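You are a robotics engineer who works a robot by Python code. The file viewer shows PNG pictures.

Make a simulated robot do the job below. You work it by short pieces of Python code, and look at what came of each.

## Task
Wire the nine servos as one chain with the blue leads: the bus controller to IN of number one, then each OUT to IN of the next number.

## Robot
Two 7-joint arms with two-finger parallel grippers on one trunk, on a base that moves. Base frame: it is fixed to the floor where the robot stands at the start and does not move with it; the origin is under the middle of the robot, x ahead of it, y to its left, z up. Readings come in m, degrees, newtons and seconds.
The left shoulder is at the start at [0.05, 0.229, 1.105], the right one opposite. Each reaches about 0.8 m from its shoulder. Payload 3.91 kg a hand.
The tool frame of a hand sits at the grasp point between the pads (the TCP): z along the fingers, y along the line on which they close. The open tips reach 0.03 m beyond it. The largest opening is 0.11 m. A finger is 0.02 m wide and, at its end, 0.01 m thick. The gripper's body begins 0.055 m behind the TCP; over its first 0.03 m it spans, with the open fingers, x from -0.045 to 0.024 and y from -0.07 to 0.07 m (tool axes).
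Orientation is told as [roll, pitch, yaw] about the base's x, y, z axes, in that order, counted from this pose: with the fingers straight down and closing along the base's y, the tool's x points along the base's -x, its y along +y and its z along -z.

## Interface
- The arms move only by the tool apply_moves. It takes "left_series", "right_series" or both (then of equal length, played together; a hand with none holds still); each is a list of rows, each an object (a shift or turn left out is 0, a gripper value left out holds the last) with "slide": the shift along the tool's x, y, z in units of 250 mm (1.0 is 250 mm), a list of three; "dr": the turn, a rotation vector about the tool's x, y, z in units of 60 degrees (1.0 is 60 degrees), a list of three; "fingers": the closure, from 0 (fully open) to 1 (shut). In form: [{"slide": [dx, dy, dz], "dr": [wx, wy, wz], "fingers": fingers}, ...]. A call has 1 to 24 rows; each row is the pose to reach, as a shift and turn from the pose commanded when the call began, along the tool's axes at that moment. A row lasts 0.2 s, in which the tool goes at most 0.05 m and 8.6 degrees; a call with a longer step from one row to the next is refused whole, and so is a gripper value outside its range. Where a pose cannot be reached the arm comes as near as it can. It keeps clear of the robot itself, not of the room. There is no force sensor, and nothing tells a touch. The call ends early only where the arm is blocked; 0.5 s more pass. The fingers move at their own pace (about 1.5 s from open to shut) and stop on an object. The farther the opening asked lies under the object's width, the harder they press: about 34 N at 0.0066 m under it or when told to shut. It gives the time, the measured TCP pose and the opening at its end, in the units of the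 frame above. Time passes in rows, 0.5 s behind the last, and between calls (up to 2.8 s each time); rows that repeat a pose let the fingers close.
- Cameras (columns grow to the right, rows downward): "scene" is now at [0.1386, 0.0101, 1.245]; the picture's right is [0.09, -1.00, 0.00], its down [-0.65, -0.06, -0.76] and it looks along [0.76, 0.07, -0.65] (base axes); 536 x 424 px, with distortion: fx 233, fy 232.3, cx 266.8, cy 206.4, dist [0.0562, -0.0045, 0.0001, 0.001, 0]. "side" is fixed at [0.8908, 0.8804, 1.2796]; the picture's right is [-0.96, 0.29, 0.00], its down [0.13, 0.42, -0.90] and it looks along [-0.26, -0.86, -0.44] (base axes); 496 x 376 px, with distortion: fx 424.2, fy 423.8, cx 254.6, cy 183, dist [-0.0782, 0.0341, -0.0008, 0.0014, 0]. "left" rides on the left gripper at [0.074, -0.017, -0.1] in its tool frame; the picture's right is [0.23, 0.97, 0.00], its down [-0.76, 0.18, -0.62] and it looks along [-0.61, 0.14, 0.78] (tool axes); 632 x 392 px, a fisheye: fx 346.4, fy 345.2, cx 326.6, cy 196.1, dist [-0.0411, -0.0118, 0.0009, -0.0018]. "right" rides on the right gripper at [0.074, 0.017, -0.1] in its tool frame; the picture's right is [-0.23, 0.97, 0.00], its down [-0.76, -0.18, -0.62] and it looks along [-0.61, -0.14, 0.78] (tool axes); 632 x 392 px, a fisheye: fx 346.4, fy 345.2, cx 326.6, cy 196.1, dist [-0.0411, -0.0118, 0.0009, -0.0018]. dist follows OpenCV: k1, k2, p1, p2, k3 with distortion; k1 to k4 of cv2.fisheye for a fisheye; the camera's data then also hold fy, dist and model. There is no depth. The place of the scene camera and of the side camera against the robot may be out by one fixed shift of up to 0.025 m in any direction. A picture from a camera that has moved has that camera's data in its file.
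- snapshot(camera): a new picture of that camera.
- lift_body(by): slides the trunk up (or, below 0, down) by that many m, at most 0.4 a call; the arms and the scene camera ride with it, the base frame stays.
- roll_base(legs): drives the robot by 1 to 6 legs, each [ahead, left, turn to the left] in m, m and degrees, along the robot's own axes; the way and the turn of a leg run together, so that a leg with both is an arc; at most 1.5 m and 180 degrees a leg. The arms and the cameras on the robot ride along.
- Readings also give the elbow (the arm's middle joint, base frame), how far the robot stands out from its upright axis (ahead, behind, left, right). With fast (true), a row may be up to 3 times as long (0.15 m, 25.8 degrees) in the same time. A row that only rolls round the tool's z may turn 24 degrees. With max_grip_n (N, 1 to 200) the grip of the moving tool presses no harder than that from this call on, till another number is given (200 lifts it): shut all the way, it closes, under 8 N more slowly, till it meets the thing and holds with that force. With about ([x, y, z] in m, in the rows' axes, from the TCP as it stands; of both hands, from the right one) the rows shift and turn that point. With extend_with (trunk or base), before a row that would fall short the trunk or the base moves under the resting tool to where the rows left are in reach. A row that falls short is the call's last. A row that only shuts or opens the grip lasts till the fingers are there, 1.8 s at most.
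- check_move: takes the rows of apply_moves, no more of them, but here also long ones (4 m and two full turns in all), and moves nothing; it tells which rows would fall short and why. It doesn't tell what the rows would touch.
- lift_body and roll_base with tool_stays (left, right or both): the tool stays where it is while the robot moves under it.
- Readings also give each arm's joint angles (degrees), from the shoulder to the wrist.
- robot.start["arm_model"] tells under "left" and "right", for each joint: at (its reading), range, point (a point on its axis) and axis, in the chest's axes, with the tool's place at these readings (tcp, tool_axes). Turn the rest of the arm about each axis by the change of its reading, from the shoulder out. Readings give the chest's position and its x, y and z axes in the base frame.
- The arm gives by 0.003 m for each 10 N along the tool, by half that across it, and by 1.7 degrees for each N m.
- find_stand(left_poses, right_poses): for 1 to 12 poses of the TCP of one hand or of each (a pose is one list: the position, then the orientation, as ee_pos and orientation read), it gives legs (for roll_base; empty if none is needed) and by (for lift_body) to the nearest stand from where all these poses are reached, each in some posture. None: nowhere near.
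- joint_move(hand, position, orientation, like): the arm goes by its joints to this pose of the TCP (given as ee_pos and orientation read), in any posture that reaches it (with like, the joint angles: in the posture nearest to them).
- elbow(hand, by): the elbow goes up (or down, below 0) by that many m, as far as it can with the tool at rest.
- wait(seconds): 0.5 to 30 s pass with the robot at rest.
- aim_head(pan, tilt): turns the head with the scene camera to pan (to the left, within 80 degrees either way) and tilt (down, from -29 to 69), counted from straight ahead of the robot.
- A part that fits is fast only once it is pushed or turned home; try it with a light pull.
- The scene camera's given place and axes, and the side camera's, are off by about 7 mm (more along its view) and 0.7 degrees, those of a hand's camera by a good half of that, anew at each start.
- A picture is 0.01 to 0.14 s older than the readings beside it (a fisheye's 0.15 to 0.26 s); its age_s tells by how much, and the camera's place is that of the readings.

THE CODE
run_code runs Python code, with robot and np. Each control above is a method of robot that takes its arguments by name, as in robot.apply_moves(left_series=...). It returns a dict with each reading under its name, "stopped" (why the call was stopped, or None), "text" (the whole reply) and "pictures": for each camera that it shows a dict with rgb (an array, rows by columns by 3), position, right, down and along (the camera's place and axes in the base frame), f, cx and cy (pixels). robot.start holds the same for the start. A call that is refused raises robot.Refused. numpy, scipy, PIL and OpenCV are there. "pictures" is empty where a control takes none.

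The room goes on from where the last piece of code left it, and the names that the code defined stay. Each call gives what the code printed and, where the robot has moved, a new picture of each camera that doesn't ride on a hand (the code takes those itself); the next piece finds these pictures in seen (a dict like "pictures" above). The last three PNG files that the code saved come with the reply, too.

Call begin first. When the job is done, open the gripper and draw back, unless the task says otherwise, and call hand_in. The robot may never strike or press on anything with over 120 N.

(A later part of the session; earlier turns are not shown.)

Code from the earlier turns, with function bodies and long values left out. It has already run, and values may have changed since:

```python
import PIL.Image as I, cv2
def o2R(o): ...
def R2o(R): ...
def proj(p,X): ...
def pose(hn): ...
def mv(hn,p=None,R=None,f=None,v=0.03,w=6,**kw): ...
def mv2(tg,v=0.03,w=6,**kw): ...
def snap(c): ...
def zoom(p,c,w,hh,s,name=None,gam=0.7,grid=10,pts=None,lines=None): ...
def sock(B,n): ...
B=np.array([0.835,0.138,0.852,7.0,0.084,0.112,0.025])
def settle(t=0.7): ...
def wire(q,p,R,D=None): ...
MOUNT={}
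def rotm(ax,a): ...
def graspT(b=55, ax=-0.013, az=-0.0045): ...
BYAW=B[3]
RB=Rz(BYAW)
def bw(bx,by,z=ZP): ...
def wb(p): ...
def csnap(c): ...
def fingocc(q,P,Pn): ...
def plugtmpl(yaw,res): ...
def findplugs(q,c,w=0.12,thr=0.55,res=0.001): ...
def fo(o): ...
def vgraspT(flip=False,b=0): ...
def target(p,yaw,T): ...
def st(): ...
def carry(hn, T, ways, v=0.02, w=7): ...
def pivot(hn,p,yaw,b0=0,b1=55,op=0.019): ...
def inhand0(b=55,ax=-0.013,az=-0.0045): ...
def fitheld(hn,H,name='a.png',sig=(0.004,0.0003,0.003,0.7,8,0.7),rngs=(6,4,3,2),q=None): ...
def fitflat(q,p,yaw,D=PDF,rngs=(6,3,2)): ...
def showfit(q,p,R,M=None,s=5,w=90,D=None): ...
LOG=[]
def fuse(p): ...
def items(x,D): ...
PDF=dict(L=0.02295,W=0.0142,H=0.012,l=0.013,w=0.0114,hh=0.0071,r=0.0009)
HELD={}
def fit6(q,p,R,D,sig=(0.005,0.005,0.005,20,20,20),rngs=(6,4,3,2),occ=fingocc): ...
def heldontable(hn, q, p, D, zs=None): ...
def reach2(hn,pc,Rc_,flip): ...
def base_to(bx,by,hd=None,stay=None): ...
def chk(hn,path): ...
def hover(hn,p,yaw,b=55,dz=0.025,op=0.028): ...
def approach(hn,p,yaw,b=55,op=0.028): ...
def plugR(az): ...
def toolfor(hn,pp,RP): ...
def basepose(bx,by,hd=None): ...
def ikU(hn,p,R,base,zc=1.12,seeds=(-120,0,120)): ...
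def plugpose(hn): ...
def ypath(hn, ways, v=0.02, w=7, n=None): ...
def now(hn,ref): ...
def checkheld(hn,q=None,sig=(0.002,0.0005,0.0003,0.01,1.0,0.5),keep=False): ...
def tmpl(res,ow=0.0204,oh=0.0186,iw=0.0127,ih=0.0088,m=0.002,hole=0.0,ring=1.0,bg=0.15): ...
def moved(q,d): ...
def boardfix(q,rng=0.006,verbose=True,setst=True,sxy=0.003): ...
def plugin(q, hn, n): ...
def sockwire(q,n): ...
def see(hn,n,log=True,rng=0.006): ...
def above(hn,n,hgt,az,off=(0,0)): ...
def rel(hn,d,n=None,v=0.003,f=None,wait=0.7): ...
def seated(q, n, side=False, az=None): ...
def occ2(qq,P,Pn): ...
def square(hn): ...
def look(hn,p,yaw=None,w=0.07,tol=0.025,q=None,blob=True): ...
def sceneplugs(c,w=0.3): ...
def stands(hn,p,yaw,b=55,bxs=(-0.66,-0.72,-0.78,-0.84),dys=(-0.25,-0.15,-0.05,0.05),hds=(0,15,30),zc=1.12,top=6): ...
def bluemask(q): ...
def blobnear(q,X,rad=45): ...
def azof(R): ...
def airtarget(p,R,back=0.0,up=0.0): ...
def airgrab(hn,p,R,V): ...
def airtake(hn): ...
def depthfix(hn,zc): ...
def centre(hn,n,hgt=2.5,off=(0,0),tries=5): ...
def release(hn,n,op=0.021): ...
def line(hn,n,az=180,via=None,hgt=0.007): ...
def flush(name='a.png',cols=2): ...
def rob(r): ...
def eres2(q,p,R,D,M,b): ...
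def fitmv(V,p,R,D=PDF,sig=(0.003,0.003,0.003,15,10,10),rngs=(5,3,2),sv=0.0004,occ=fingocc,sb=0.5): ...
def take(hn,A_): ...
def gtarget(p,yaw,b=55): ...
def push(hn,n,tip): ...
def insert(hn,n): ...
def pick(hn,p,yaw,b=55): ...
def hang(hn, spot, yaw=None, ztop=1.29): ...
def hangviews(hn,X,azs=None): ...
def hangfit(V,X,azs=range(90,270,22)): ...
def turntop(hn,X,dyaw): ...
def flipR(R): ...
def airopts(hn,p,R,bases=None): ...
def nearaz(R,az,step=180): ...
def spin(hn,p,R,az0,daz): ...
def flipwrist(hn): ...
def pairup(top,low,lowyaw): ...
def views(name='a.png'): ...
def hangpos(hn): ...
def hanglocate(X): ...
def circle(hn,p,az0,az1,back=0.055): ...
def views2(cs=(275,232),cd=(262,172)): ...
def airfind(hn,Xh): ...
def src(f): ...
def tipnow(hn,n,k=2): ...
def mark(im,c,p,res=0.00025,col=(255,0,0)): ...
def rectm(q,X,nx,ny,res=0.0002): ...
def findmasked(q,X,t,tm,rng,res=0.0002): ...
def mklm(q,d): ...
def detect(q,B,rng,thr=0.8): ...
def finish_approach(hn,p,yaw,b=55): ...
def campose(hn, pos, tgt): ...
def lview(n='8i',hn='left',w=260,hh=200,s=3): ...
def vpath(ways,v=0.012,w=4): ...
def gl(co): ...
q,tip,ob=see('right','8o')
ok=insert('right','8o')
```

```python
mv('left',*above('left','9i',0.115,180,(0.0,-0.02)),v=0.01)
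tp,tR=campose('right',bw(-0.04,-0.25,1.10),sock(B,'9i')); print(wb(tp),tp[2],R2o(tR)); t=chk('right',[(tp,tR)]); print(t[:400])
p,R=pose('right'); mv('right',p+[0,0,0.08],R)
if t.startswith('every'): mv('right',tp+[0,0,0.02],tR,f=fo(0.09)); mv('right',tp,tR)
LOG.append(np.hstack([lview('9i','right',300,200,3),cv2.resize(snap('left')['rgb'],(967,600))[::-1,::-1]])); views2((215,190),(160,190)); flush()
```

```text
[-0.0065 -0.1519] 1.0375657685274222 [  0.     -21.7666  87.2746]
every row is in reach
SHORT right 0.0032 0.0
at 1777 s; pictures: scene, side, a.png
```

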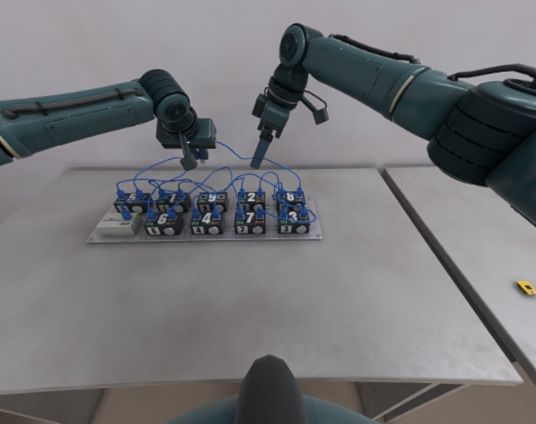

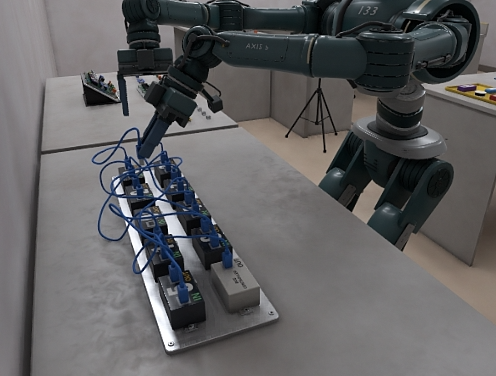

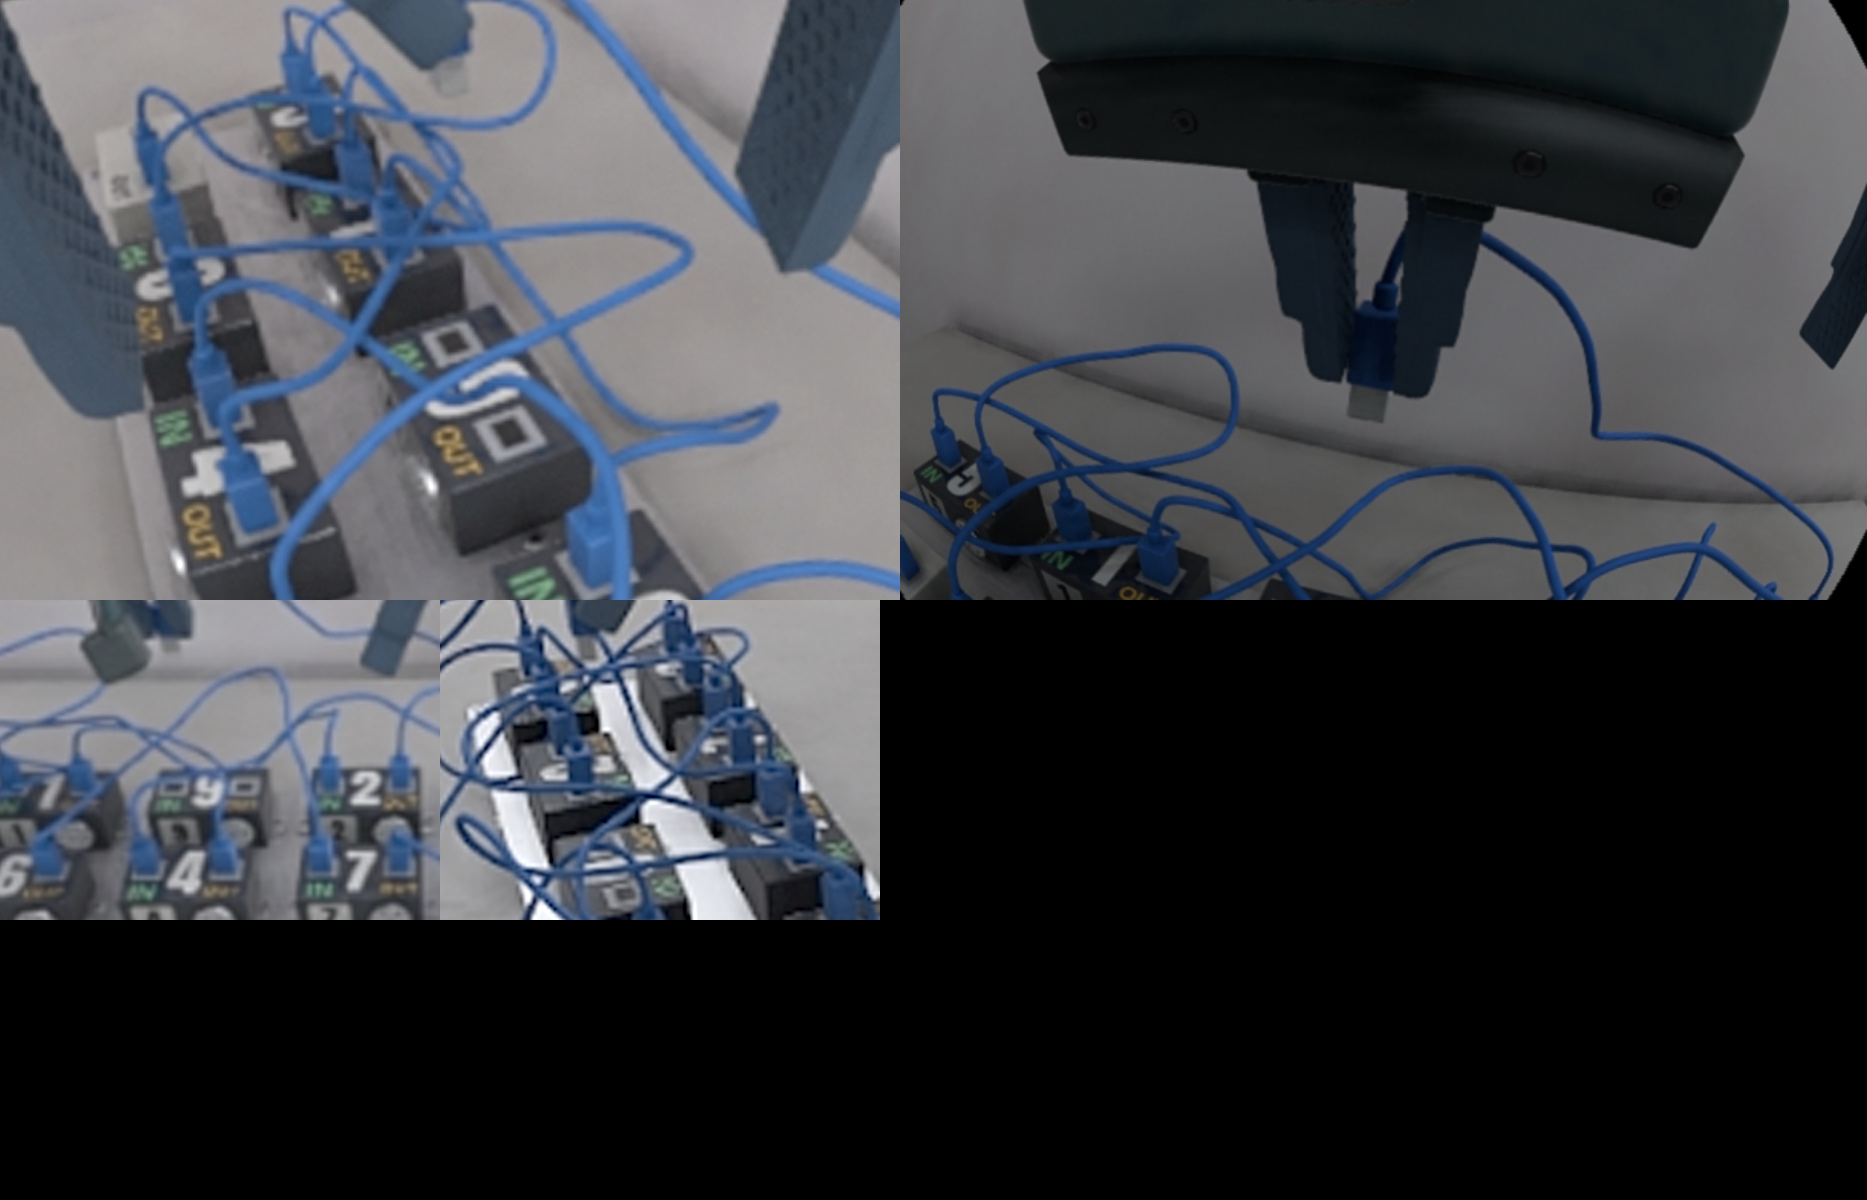

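```python
def both():
    q,ob=boardfix(csnap('left')); LOG.append(np.hstack([lview('9i','right',300,200,3),cv2.resize(q['rgb'],(967,600))[::-1,::-1]])); return q,ob
mv('left',*above('left','9i',0.055,180,(0.0,-0.024)),v=0.008); both()
mv('left',*above('left','9i',0.028,180,(0.0,-0.022)),v=0.006); q,ob=both(); flush()
```

```text
no sockets seen
fix [ 0.7 -0.3  0.7] [ 0.01 -0.   -0.14] ['9i', '9o'] rms 0.03
at 1782 s; pictures: scene, side, a.png
```

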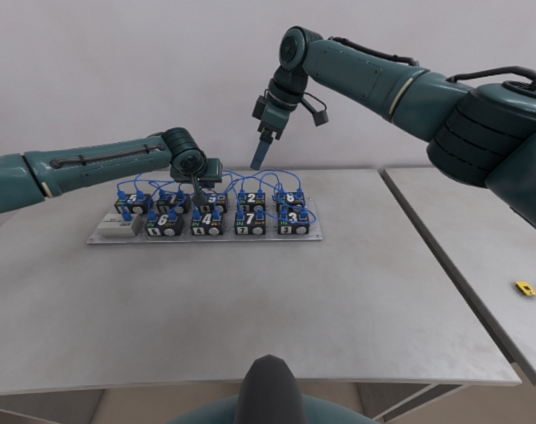

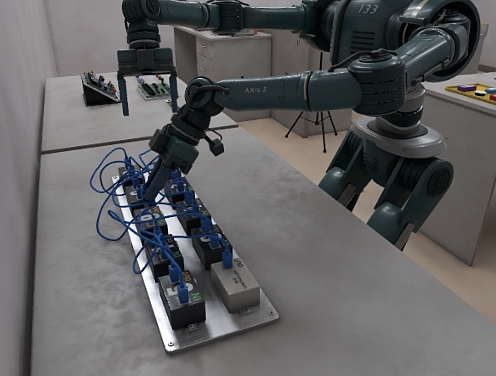

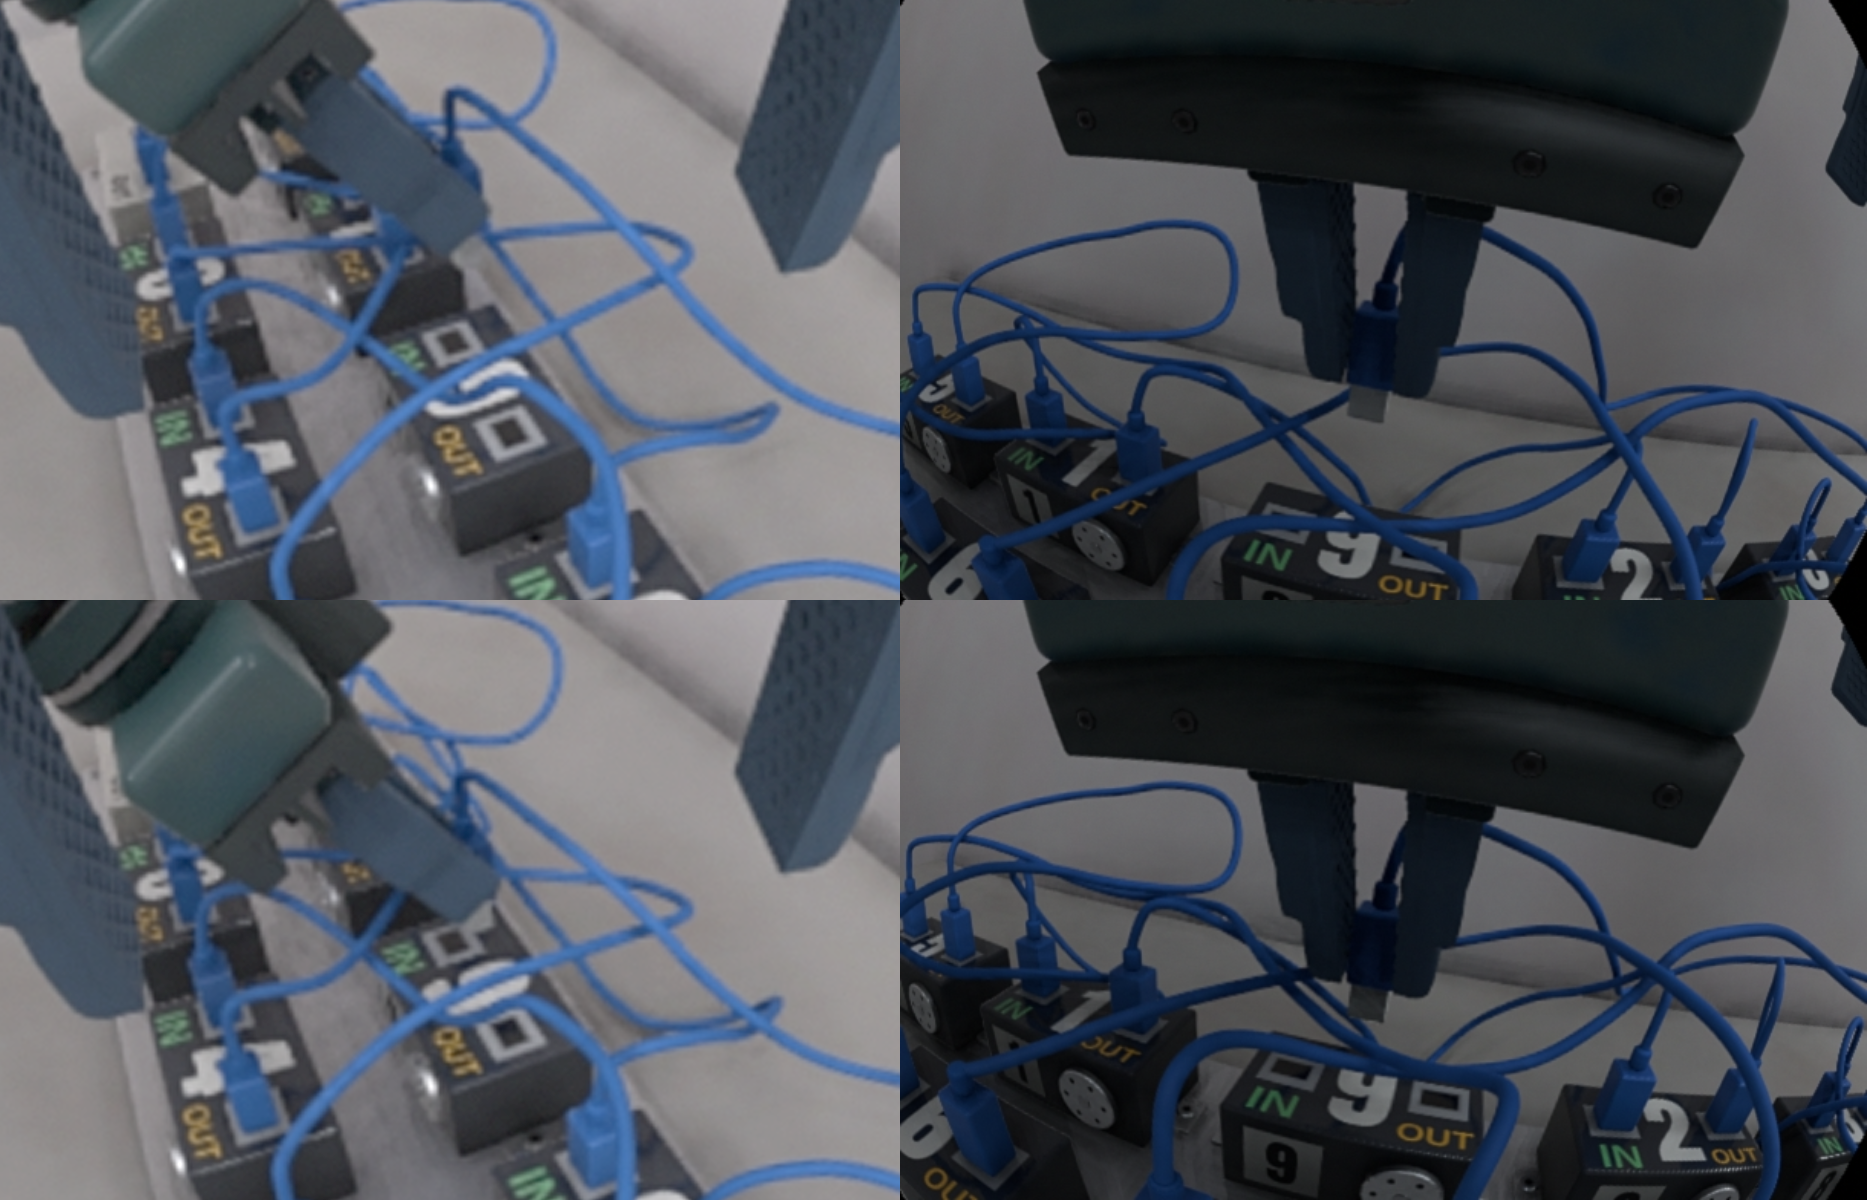

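```python
mklm(q,'9')
mv('left',*above('left','9i',0.028,180,(0.0,-0.038)),v=0.005)
mv('left',*above('left','9i',0.005,180,(0.0,-0.038)),v=0.005); both()
mv('left',*above('left','9i',0.005,180,(0.0,0.0)),v=0.004); q,ob=both(); print(plugin(q,'left','9i')); flush()
```

```text
landmark 9 0.61
fix [1.  0.2 0.1] [-0.02 -0.    0.16] ['9i', 'L9'] rms 0.06
fix [ 0.6  0.8 -0.5] [ 0.01  0.   -0.05] ['9o', 'L6', 'L9'] rms 0.01
(array([ 0.1775, -0.6634,  4.7249]), array([-0.201 , -0.1213]), np.float64(-0.26392335957311275))
at 1789 s; pictures: scene, side, a.png
```

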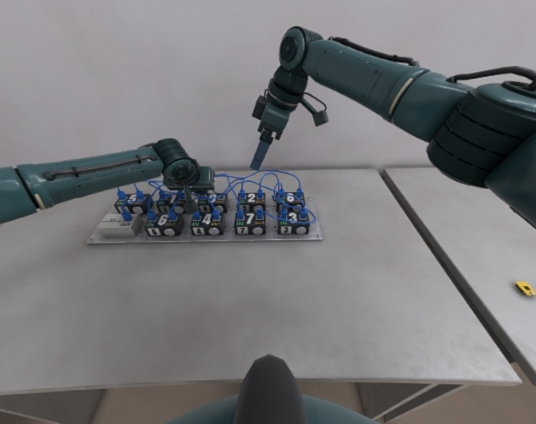

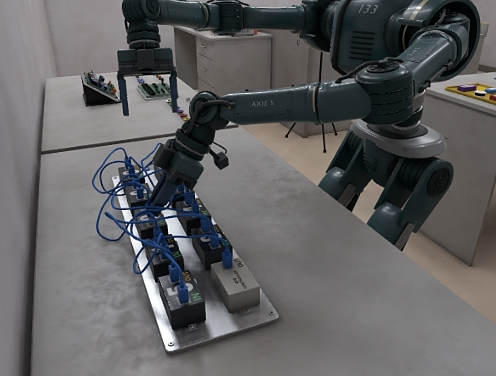

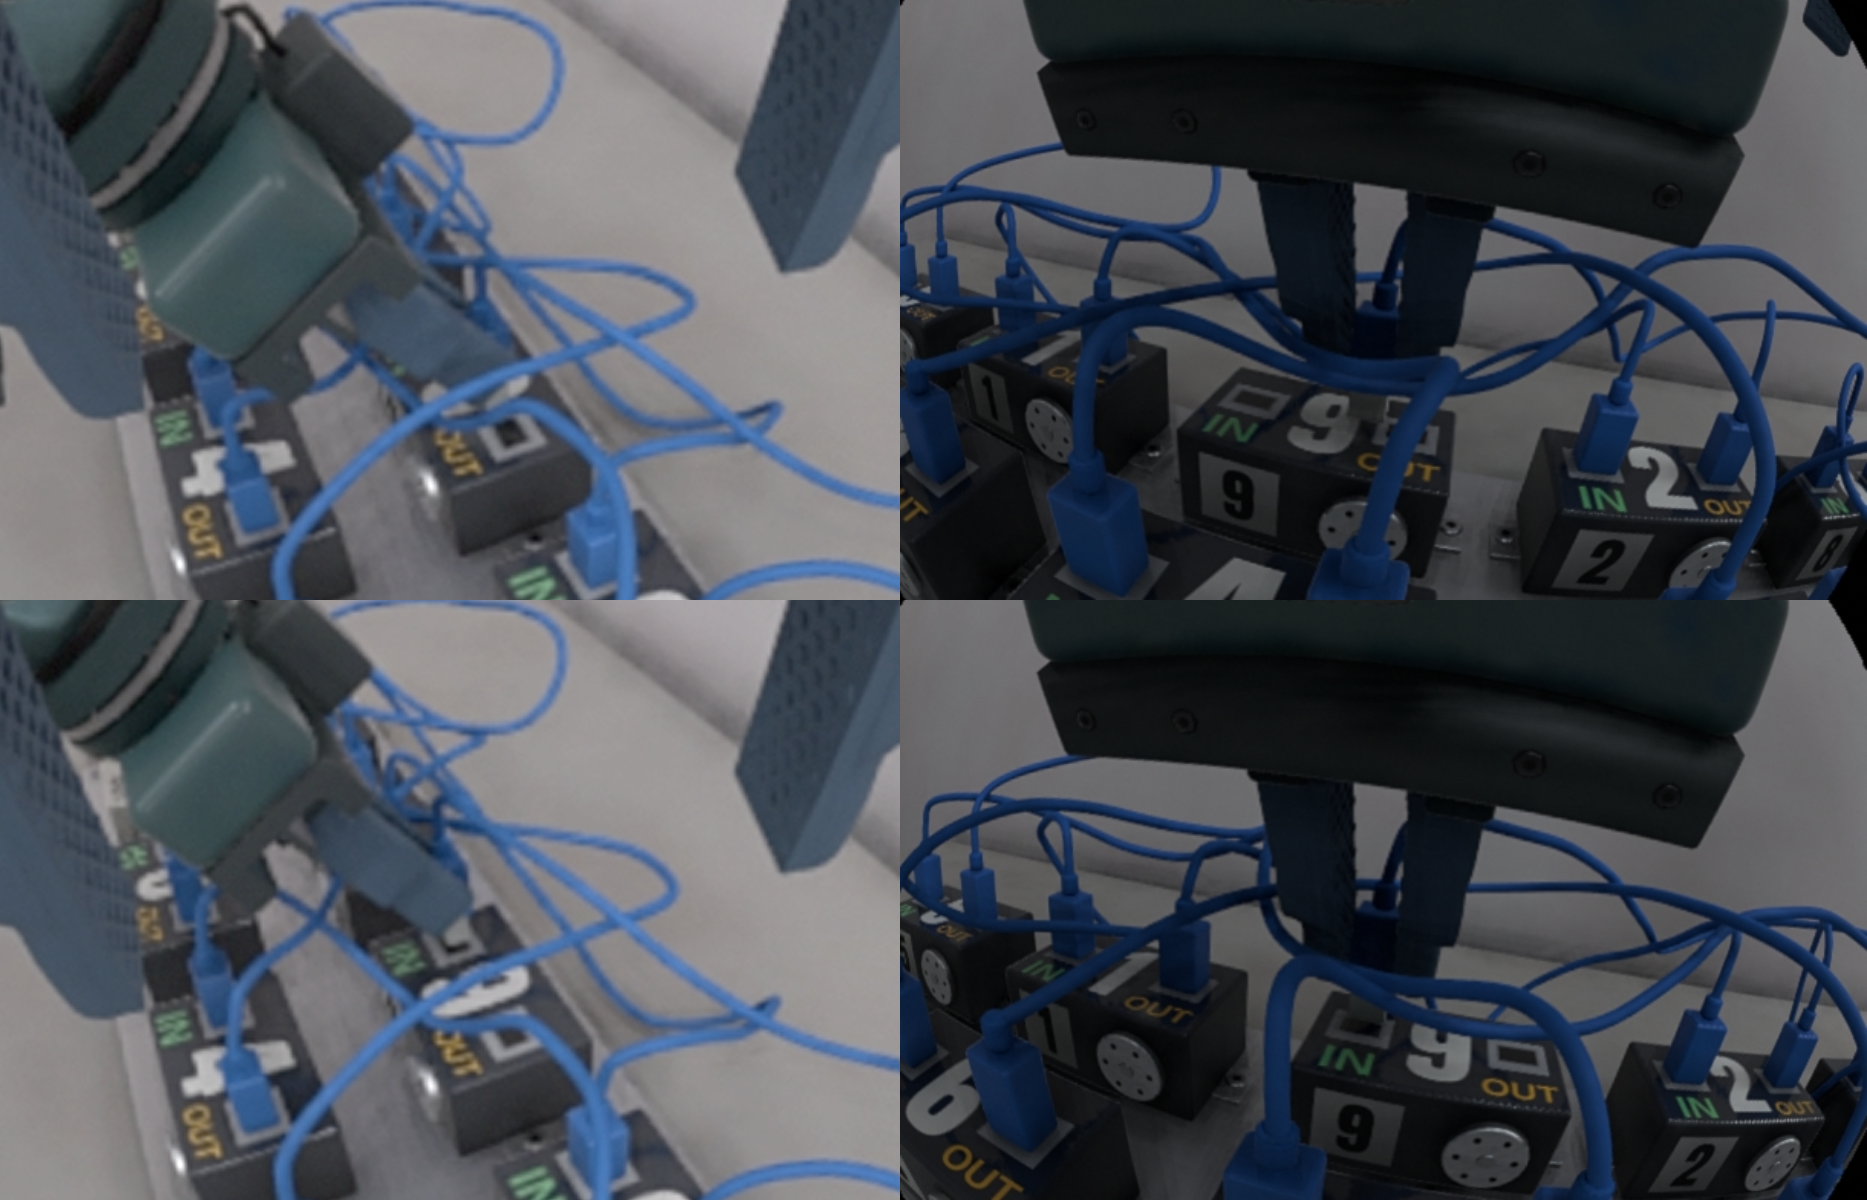

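```python
ok=insert('left','9i'); print(ok); both(); flush()
```

```text
centred [ 0.1  -0.3   2.94] [-0.2 -0.1] -0.3 ['9o', 'L6', 'L9']
-2.2>(-0.3 -0.4 -1.1) -3.4>(-0.2 -0.1 -1.4) -4.6>(-0.2 0.5 -2.7) -5.8>(-0.1 0.7 -3.3) -11.8>(0.0 0.9 -7.5) -14.8>(-1.0 1.0 -7.7) -17.8>(0.5 0.5 -12.3) -20.8>(-0.3 0.6 -12.7) -11.9>(-1.3 0.7 -12.2)
HOME -12.69
True
fix [0.2 0.9 0. ] [ 0. -0.  0.] ['L9'] rms 0.0
at 1808 s; pictures: scene, side, a.png
```

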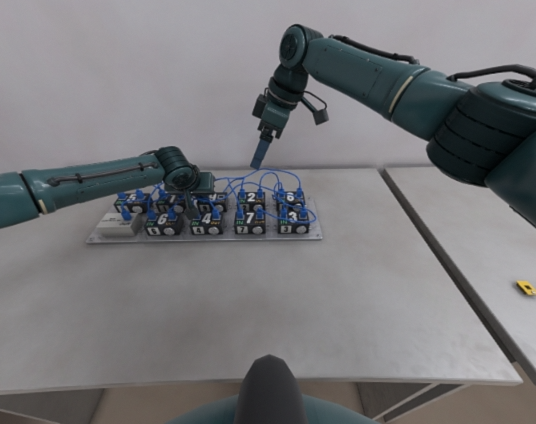

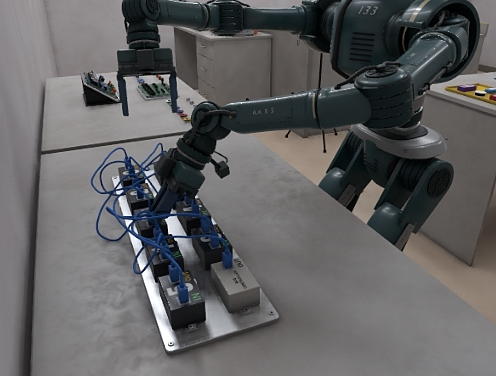

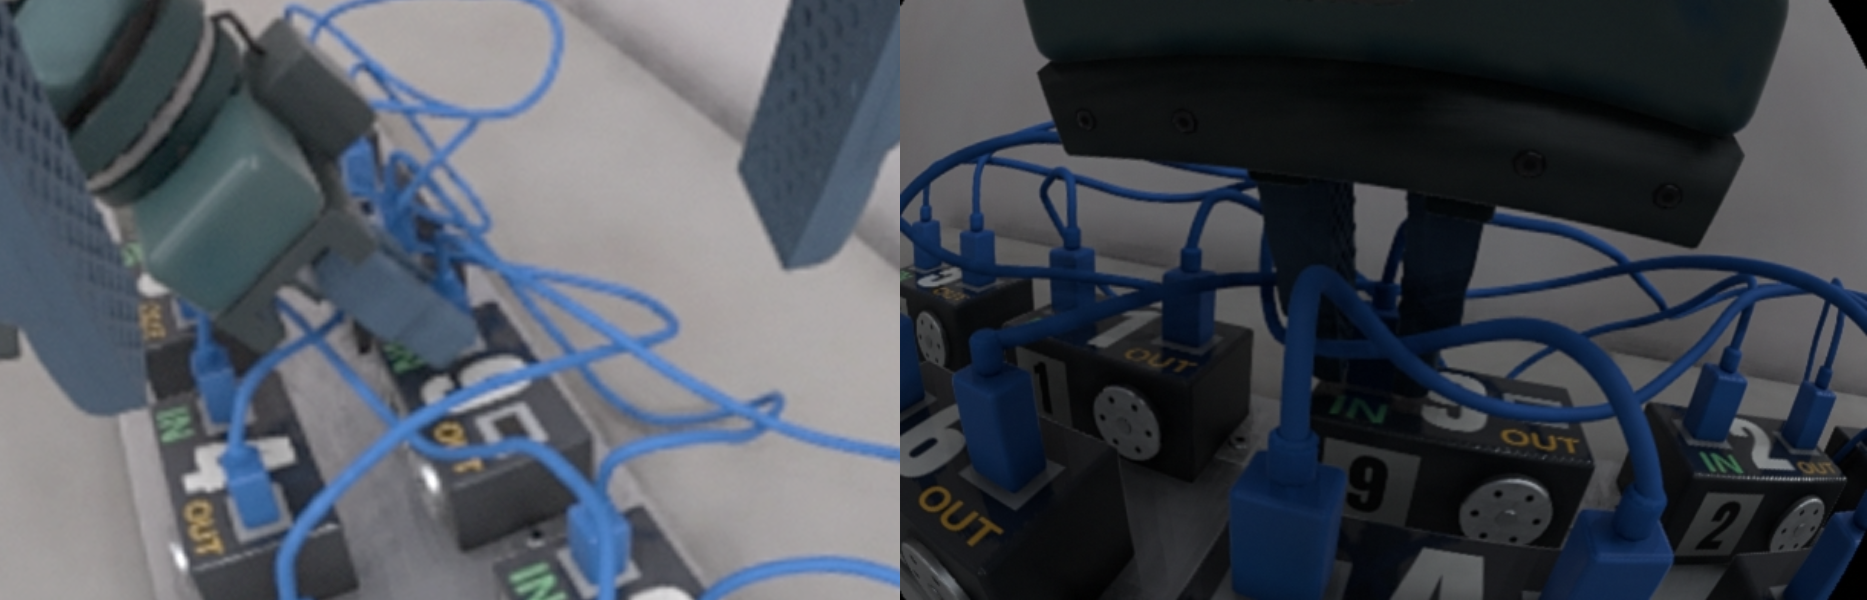

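```python
release('left','9i'); both(); flush()
```

```text
seat 9i [-0.04 -0.1  -1.58] err 0.29 48
no sockets seen
at 1813 s; pictures: scene, side, a.png
```

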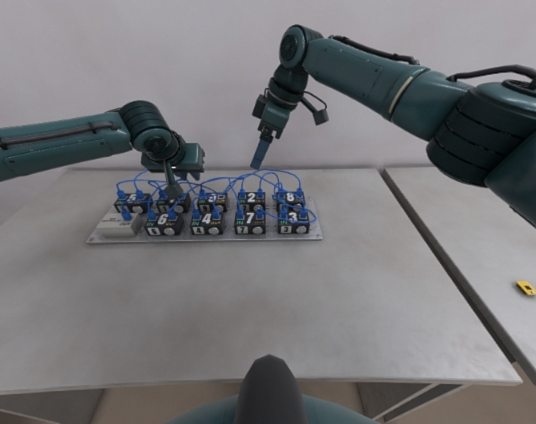

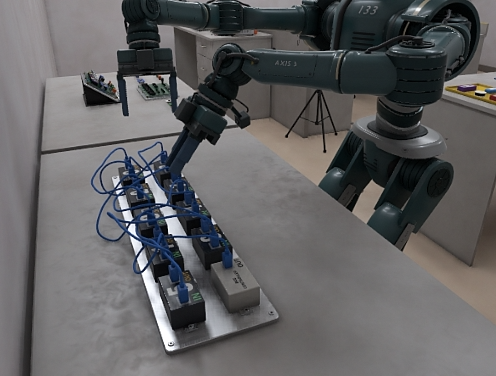

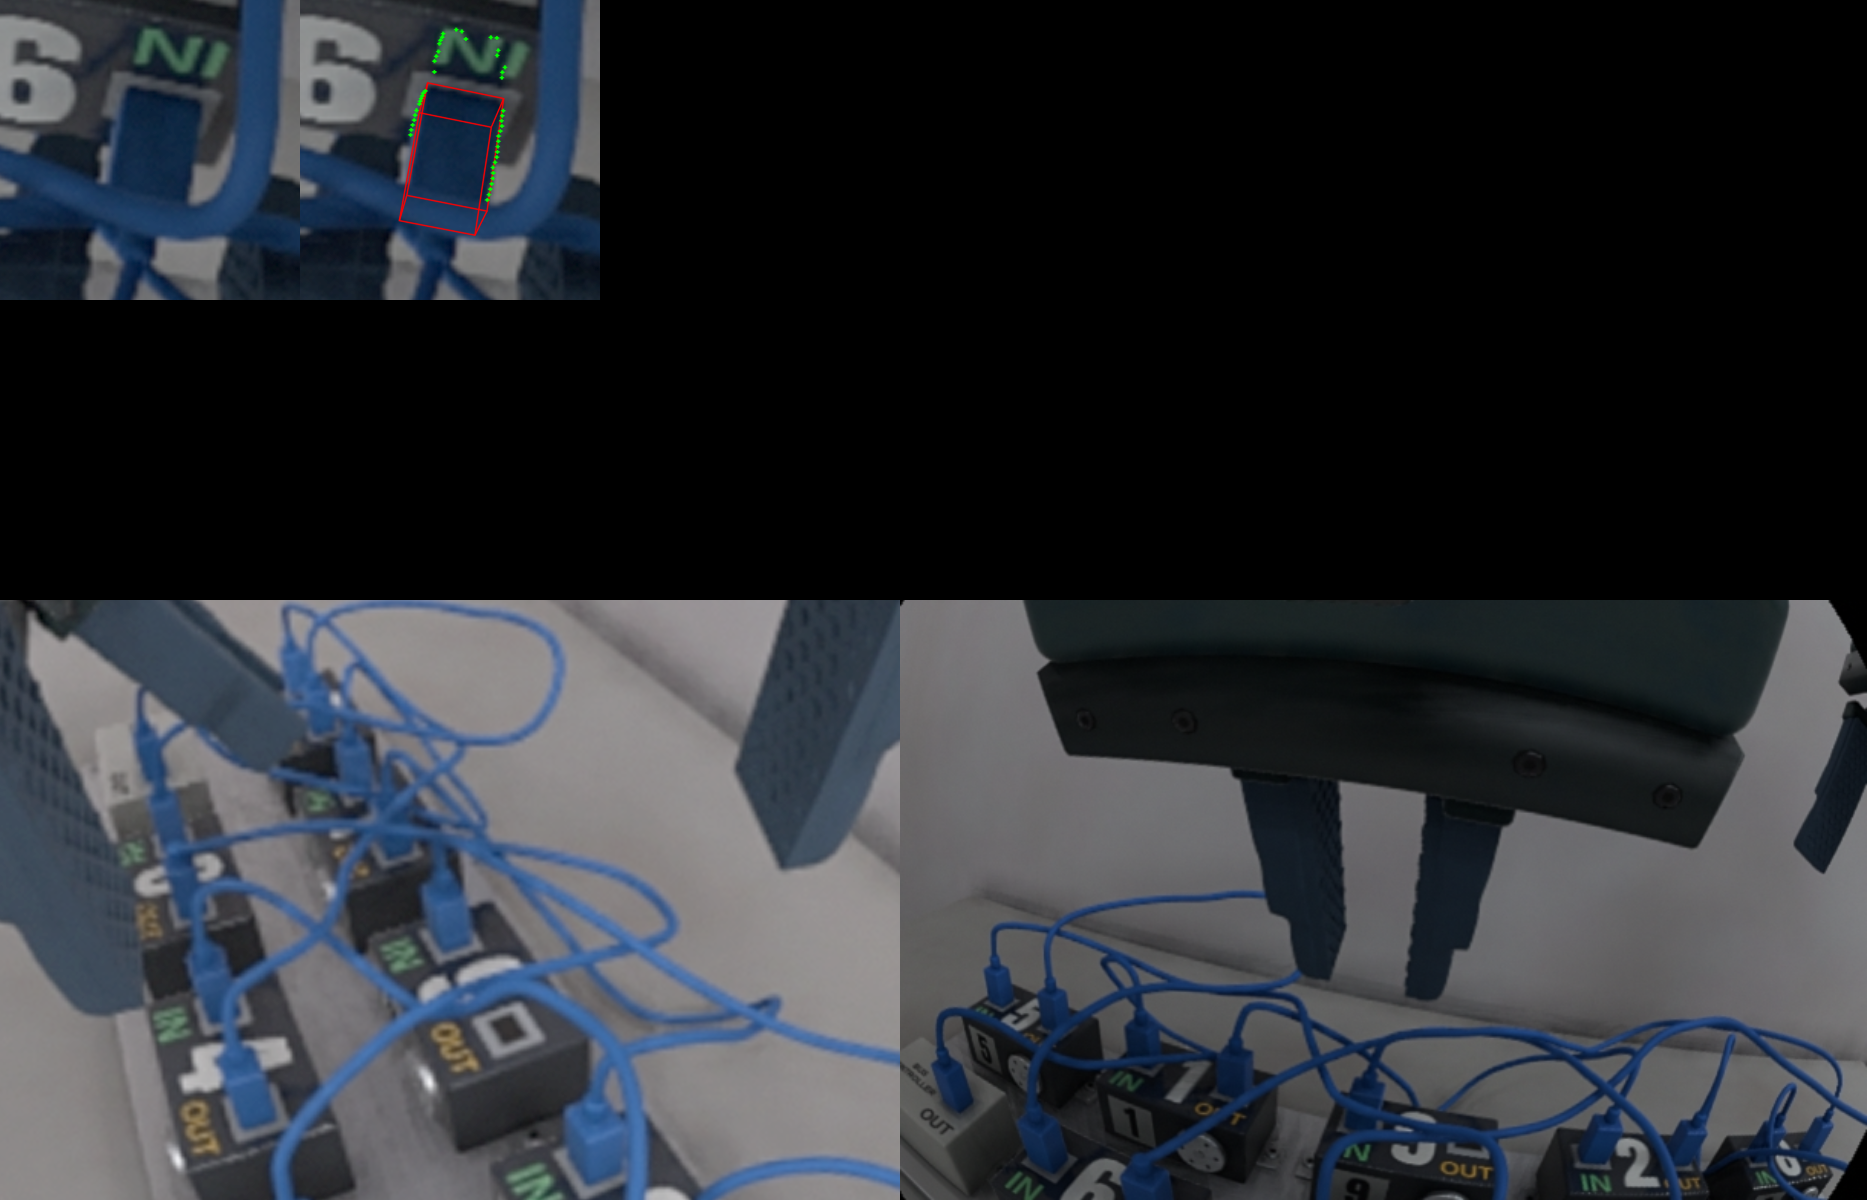

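```python
p,R=pose('left'); mv('left',p+RB@[-0.05,0,0.06],R)
Rv=o2R([0,-30,BYAW])
def viewpose(hn,by): return bw(-0.245,by,B[2]+0.165)-Rv@MOUNT[hn][0],Rv
mv('right',bw(-0.1,-0.25,1.08),o2R([0,-20,45])); 
mv2({'left':(viewpose('left',0.17)[0]+[0,0,0.05],Rv),'right':(viewpose('right',-0.2)[0]+[0,0,0.05],Rv)}); 
robot.apply_moves(left_series=[{'fingers':0}],right_series=[{'fingers':0}])
VV_={}
for (bl,br) in [(0.2,-0.22),(0.10,-0.11)]:
    mv2({'left':viewpose('left',bl),'right':viewpose('right',br)}); VV_[bl]=csnap('left'); VV_[br]=csnap('right')
mv2({'left':viewpose('left',0.22),'right':viewpose('right',0.0)}); VV_[0.0]=csnap('right')
for by_ in (0.2,0.1,0.0,-0.11,-0.22):
    q=VV_[by_]; c=proj(q,bw(0,by_,B[2]+0.005))[0]; LOG.append(zoom(q,c,230,130,4,grid=0,gam=0.6)[::-1,::-1])
flush()
```

```text
SHORT right 0.0038 0.3
SHORT left 0.0032 0.2
at 1829 s; pictures: scene, side, a.png
```

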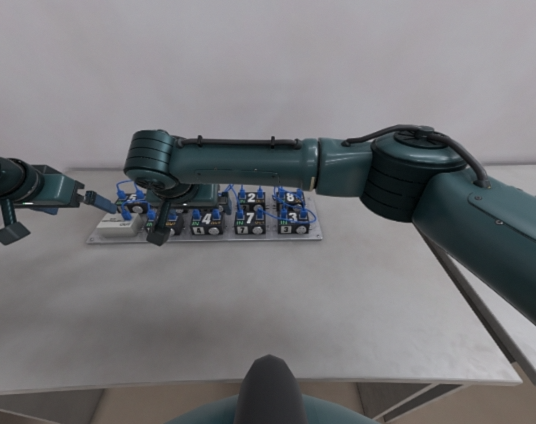

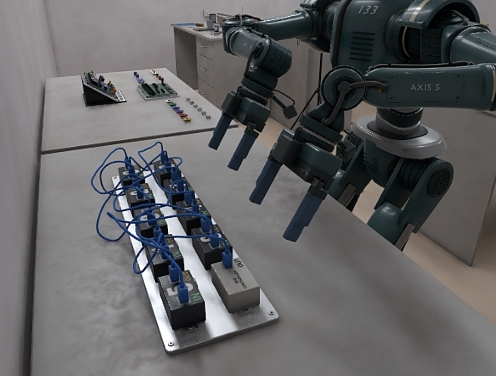

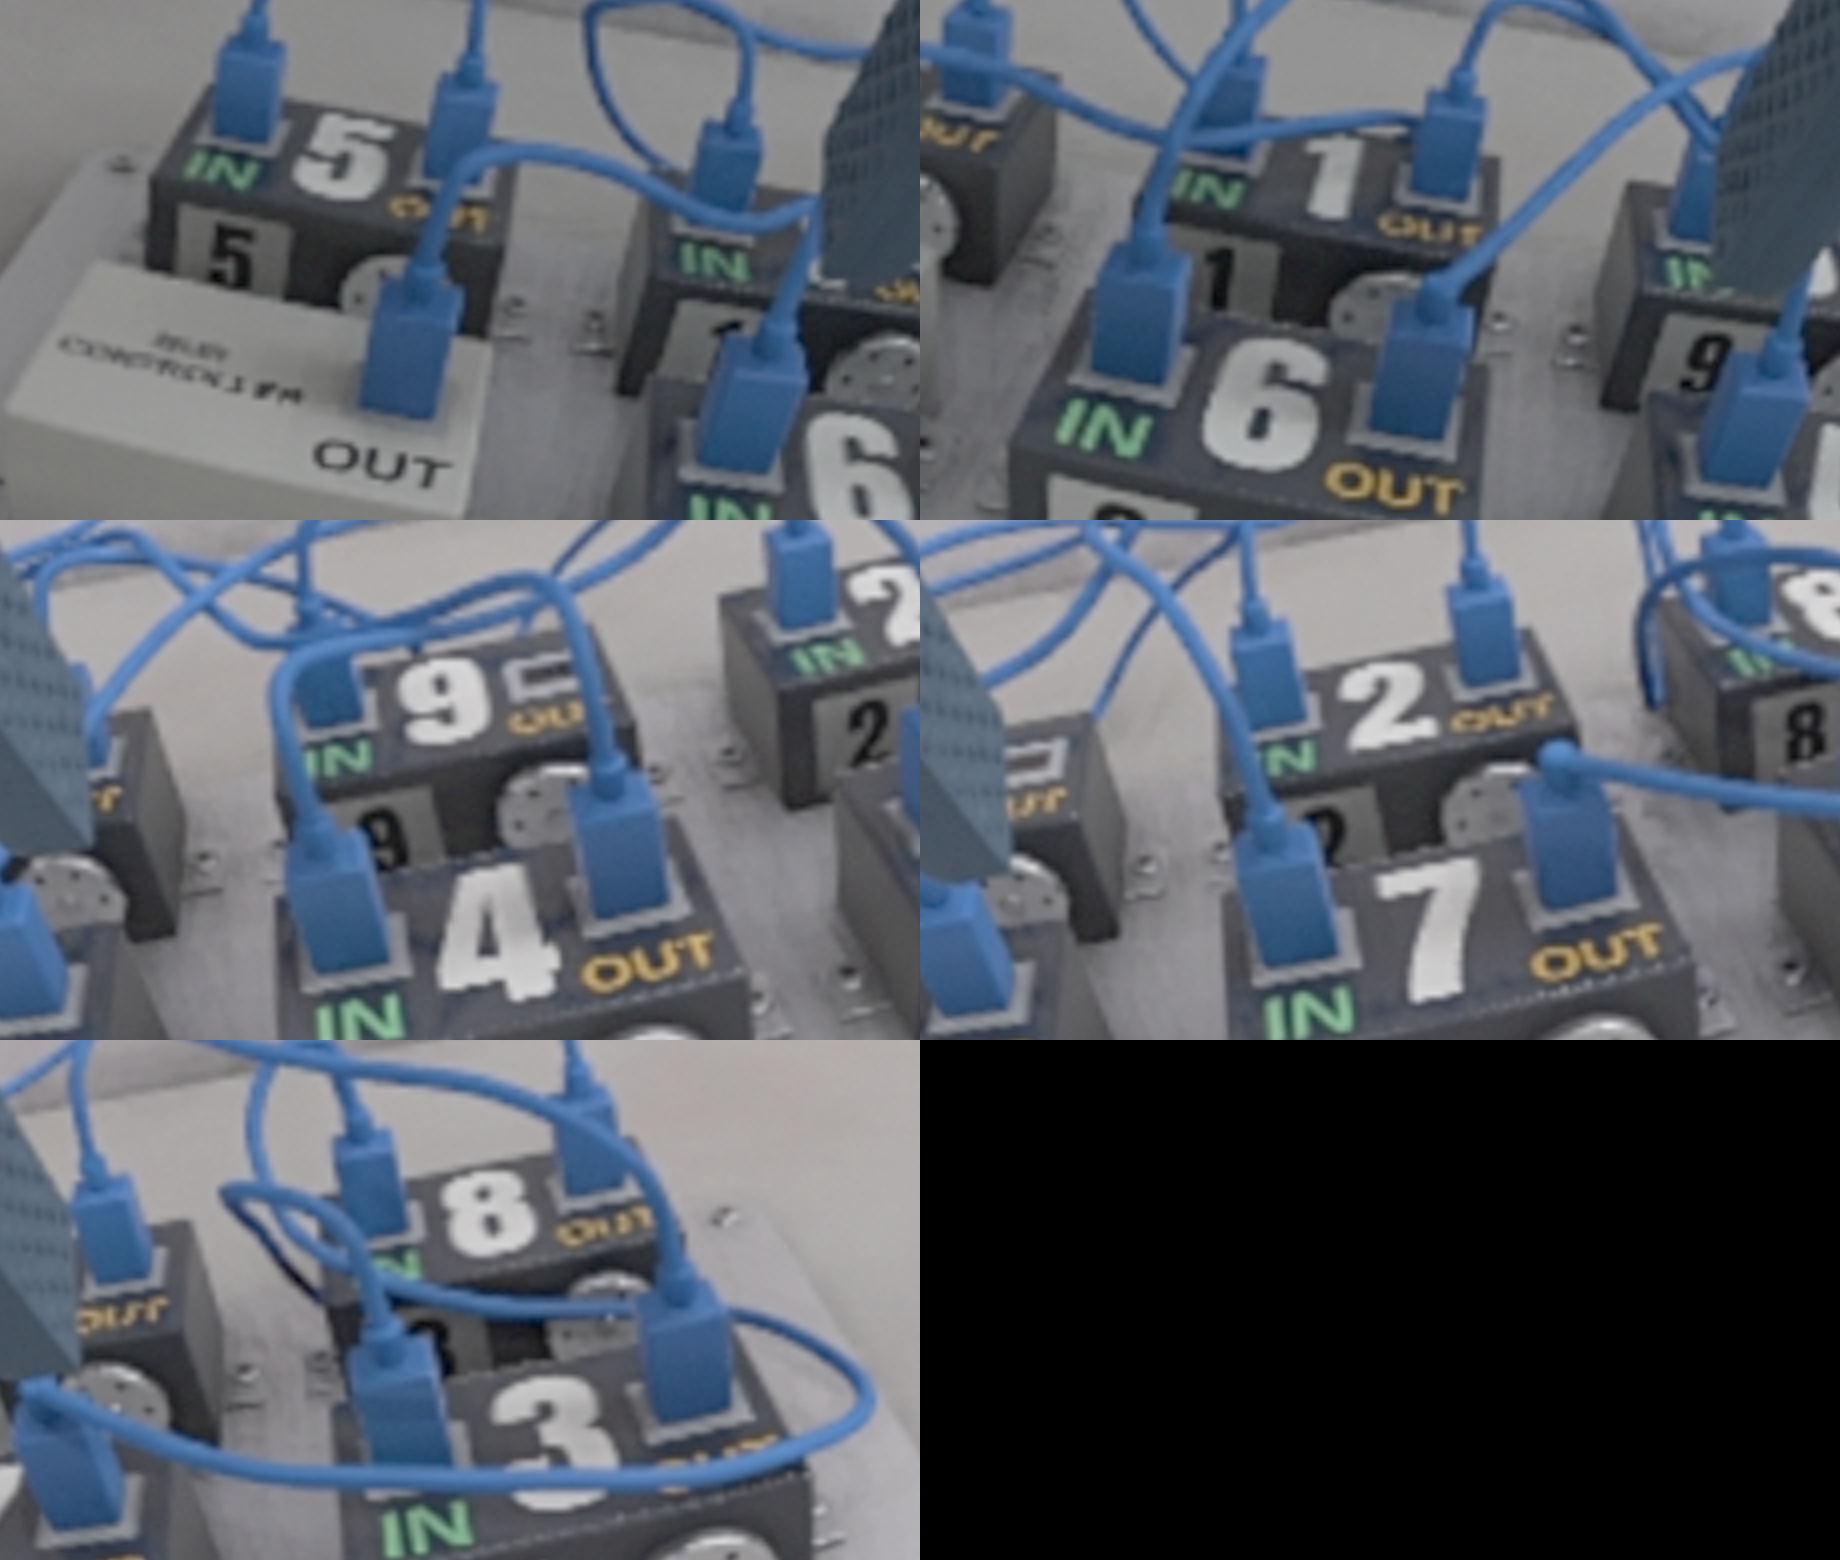

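```python
tiles=[]
for n in ['Co','1i','1o','2i','2o','3i','3o','4i','4o','5i','5o','6i','6o','7i','7o','8i','8o','9i']:
    by_=wb(sock(B,n))[1]; k=min(VV_,key=lambda b:abs(b-by_)); q=VV_[k]; R=plugR(BYAW+180)
    c=proj(q,sock(B,n)+[0,0,0.008])[0]; t=zoom(q,c,60,60,5,grid=0,gam=0.6,lines=sockwire(q,n)[:4]+wire(q,sock(B,n),R,PDF)[:12])[::-1,::-1].copy(); cv2.putText(t,n,(5,25),0,0.8,(255,255,0),2); tiles.append(t)
LOG.append(np.vstack([np.hstack(tiles[i:i+6]) for i in (0,6,12)]))
mv2({'left':(bw(-0.26,0.12,1.10),o2R([0,-10,BYAW])),'right':(bw(-0.26,-0.44,1.10),o2R([0,-10,BYAW]))})
base_to(-0.78,-0.05); settle(3); st()
sc=snap('scene'); LOG.append(zoom(sc,proj(sc,bw(0.02,0,0.86))[0],260,120,7,grid=0)); flush()
```

```text
SHORT left 0.0035 0.5
SHORT right 0.0033 0.3
base [-0.7815 -0.047 ] 6.9 0]
left [0.3961 0.322  1.099 ] [  0.  -10.4   6.9] gap 0.1101 q [94.4, 70.2, -67.7, 126.2, 98.4, -104.6, 56.8] elbz 1.1783
right [ 0.4678 -0.2392  1.1002] [ -0.2 -10.    7.1] gap 0.1101 q [88.5, 68.2, -61.1, 125.1, 97.1, -107.4, 56.7] elbz 1.169
t 1838.9 base [0.0676, 0.0012, 6.9] chest z 1.1614
at 1839 s; pictures: scene, side, a.png
```

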